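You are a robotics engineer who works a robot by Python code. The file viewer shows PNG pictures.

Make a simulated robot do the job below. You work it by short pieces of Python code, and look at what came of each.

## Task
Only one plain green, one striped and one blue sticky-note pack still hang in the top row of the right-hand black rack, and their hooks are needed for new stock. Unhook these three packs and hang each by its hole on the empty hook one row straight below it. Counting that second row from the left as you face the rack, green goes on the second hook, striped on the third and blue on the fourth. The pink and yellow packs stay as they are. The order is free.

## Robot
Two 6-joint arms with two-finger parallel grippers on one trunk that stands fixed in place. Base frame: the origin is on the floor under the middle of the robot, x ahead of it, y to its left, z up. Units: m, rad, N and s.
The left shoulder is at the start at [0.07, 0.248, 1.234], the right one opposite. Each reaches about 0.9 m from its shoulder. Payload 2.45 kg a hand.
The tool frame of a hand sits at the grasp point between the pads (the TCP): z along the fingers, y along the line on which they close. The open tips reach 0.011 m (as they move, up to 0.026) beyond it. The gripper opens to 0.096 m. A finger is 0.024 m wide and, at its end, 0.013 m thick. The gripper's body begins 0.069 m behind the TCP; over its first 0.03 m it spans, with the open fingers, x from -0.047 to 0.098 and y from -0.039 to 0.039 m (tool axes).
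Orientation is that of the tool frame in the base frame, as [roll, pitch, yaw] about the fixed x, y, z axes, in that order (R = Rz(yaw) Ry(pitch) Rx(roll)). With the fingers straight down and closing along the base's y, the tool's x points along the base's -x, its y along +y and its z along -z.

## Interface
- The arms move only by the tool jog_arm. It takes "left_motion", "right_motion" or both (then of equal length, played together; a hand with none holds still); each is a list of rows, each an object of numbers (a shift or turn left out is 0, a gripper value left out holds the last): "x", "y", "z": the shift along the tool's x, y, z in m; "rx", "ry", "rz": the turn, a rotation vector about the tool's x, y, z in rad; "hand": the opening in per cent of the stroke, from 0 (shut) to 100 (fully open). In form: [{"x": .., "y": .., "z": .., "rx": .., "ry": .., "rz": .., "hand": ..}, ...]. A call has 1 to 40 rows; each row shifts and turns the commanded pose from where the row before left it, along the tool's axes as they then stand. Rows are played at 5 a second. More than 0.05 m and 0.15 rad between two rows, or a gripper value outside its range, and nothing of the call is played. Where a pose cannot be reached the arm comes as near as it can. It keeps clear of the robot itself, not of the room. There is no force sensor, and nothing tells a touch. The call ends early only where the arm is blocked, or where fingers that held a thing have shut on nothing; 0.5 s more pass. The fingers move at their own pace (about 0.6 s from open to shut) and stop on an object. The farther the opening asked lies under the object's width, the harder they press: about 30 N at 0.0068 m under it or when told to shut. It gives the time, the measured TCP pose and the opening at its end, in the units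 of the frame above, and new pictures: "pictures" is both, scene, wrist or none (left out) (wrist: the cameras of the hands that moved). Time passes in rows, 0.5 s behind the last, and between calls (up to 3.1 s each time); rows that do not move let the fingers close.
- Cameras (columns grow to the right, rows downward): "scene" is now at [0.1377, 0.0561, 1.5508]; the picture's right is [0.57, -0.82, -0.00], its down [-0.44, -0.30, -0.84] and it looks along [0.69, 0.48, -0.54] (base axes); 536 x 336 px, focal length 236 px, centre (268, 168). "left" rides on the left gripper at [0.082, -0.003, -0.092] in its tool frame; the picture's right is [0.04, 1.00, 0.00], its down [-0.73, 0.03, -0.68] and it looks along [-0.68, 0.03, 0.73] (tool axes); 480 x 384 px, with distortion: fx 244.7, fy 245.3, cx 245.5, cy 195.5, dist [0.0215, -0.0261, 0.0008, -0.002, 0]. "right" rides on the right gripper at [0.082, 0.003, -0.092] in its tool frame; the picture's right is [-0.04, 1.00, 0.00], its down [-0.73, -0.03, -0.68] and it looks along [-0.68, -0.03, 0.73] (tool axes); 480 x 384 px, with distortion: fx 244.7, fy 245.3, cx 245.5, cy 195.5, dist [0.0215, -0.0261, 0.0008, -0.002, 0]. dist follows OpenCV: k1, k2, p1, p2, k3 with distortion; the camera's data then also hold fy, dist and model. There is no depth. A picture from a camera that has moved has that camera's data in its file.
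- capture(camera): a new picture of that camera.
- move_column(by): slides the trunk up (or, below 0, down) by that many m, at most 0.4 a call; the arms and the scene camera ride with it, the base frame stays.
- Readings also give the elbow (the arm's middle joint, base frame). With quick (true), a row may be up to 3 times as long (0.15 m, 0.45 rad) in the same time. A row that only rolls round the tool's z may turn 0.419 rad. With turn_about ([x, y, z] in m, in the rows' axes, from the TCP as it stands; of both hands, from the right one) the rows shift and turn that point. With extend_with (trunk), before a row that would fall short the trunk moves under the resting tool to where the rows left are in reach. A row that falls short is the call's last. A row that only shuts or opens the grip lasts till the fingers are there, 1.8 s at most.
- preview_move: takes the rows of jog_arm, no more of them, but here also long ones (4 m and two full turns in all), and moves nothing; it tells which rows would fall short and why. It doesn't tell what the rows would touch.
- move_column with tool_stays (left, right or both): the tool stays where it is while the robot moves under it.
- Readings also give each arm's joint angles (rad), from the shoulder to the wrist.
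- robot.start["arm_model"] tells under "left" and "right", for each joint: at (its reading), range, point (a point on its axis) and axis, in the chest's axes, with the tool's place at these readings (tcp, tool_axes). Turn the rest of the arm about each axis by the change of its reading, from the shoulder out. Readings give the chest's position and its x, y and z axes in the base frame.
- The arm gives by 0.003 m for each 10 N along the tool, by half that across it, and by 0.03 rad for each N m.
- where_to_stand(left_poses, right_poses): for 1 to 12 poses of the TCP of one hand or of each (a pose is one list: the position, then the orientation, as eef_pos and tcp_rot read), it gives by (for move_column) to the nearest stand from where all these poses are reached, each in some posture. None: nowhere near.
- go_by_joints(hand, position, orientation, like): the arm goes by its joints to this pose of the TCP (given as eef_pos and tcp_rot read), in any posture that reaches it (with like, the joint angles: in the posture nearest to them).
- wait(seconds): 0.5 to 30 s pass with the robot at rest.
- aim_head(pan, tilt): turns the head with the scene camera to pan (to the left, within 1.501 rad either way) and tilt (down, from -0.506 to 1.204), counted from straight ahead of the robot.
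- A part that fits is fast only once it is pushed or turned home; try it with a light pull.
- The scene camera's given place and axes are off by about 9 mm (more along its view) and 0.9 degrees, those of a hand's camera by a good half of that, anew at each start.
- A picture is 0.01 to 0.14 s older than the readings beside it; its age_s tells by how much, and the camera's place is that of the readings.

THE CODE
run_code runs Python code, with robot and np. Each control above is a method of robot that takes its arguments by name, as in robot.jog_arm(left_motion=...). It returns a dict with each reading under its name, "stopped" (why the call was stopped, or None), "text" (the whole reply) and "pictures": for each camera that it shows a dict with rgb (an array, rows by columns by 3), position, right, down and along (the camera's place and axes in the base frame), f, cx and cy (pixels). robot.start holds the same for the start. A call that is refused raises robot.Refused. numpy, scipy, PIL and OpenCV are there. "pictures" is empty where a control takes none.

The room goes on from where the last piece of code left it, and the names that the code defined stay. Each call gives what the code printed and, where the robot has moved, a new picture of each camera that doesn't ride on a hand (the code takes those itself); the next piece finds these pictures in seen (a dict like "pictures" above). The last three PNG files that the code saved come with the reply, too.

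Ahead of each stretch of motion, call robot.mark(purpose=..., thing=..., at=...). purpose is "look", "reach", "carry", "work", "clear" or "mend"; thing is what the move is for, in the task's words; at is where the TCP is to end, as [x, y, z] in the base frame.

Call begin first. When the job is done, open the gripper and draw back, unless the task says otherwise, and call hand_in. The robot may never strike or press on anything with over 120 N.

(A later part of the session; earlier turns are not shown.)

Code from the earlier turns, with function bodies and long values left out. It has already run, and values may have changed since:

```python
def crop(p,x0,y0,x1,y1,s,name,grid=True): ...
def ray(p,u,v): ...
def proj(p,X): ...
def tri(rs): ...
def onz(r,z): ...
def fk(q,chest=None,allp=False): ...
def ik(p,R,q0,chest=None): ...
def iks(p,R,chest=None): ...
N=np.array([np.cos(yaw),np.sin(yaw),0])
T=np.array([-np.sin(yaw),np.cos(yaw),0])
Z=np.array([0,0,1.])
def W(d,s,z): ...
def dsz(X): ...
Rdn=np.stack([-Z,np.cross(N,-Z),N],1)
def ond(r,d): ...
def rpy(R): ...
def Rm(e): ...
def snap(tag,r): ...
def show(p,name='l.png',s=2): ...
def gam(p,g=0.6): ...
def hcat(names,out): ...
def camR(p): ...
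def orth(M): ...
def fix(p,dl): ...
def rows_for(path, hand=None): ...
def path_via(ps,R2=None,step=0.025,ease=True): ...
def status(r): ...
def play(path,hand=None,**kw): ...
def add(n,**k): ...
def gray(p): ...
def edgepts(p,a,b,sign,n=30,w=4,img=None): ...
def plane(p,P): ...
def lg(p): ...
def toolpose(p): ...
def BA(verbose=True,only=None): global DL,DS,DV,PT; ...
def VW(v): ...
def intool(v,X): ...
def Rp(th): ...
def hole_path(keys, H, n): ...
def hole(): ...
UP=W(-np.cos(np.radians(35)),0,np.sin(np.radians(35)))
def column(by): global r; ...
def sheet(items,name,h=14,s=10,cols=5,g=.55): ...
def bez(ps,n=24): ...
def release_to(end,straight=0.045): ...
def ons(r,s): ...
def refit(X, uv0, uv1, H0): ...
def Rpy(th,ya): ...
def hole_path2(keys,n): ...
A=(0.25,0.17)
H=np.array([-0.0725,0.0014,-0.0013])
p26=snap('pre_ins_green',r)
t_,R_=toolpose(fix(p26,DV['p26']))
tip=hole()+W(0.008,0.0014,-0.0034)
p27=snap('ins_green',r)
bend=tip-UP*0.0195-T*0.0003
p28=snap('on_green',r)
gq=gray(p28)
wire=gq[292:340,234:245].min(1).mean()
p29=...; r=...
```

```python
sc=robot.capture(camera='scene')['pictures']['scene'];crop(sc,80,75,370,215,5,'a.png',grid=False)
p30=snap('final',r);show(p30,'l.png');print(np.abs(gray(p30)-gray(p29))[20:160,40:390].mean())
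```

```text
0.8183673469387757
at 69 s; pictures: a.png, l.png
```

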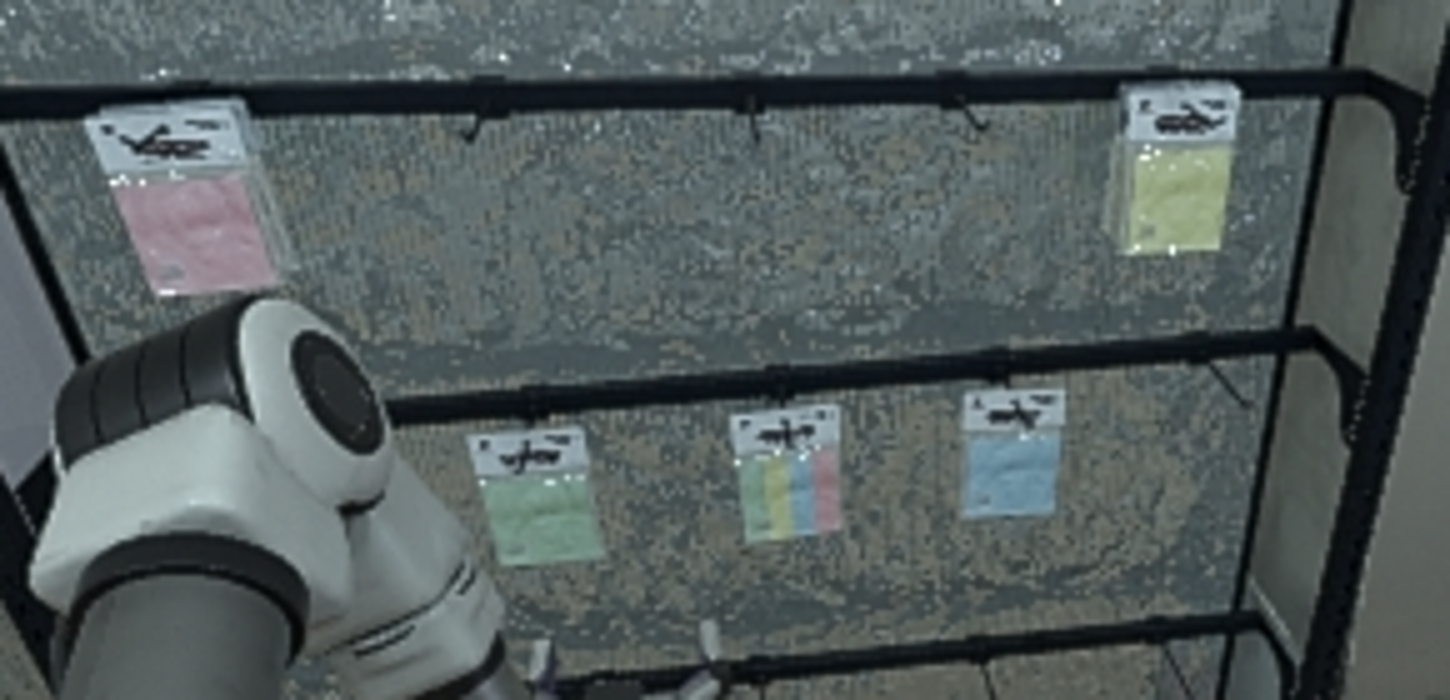

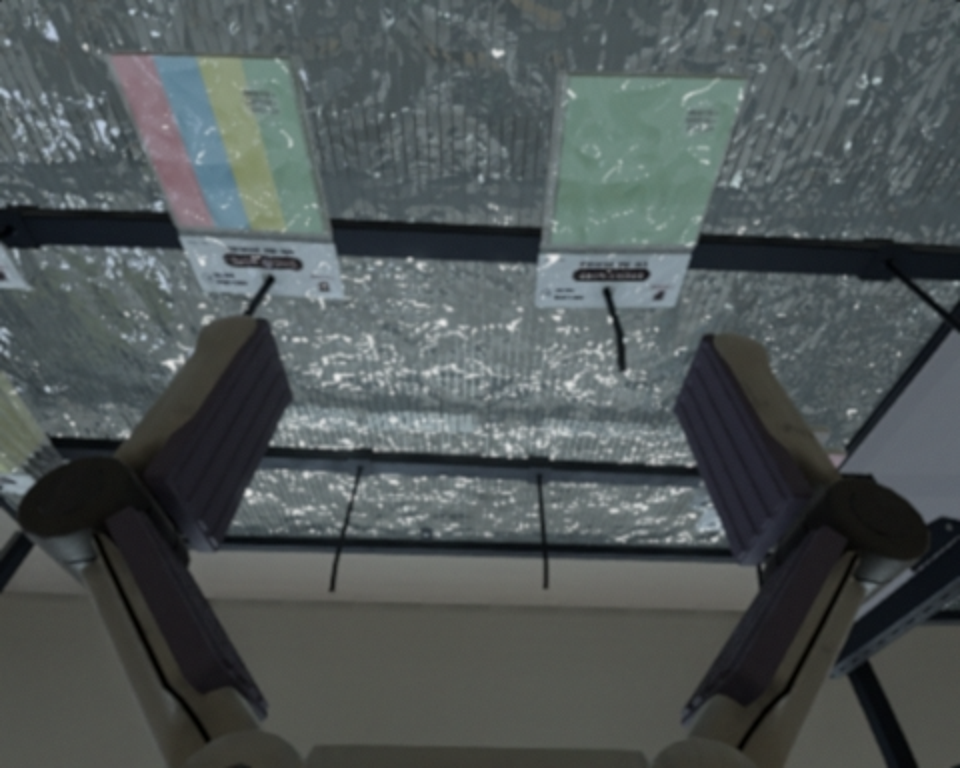

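Request:
hand_in()

```text
Handed in.
```

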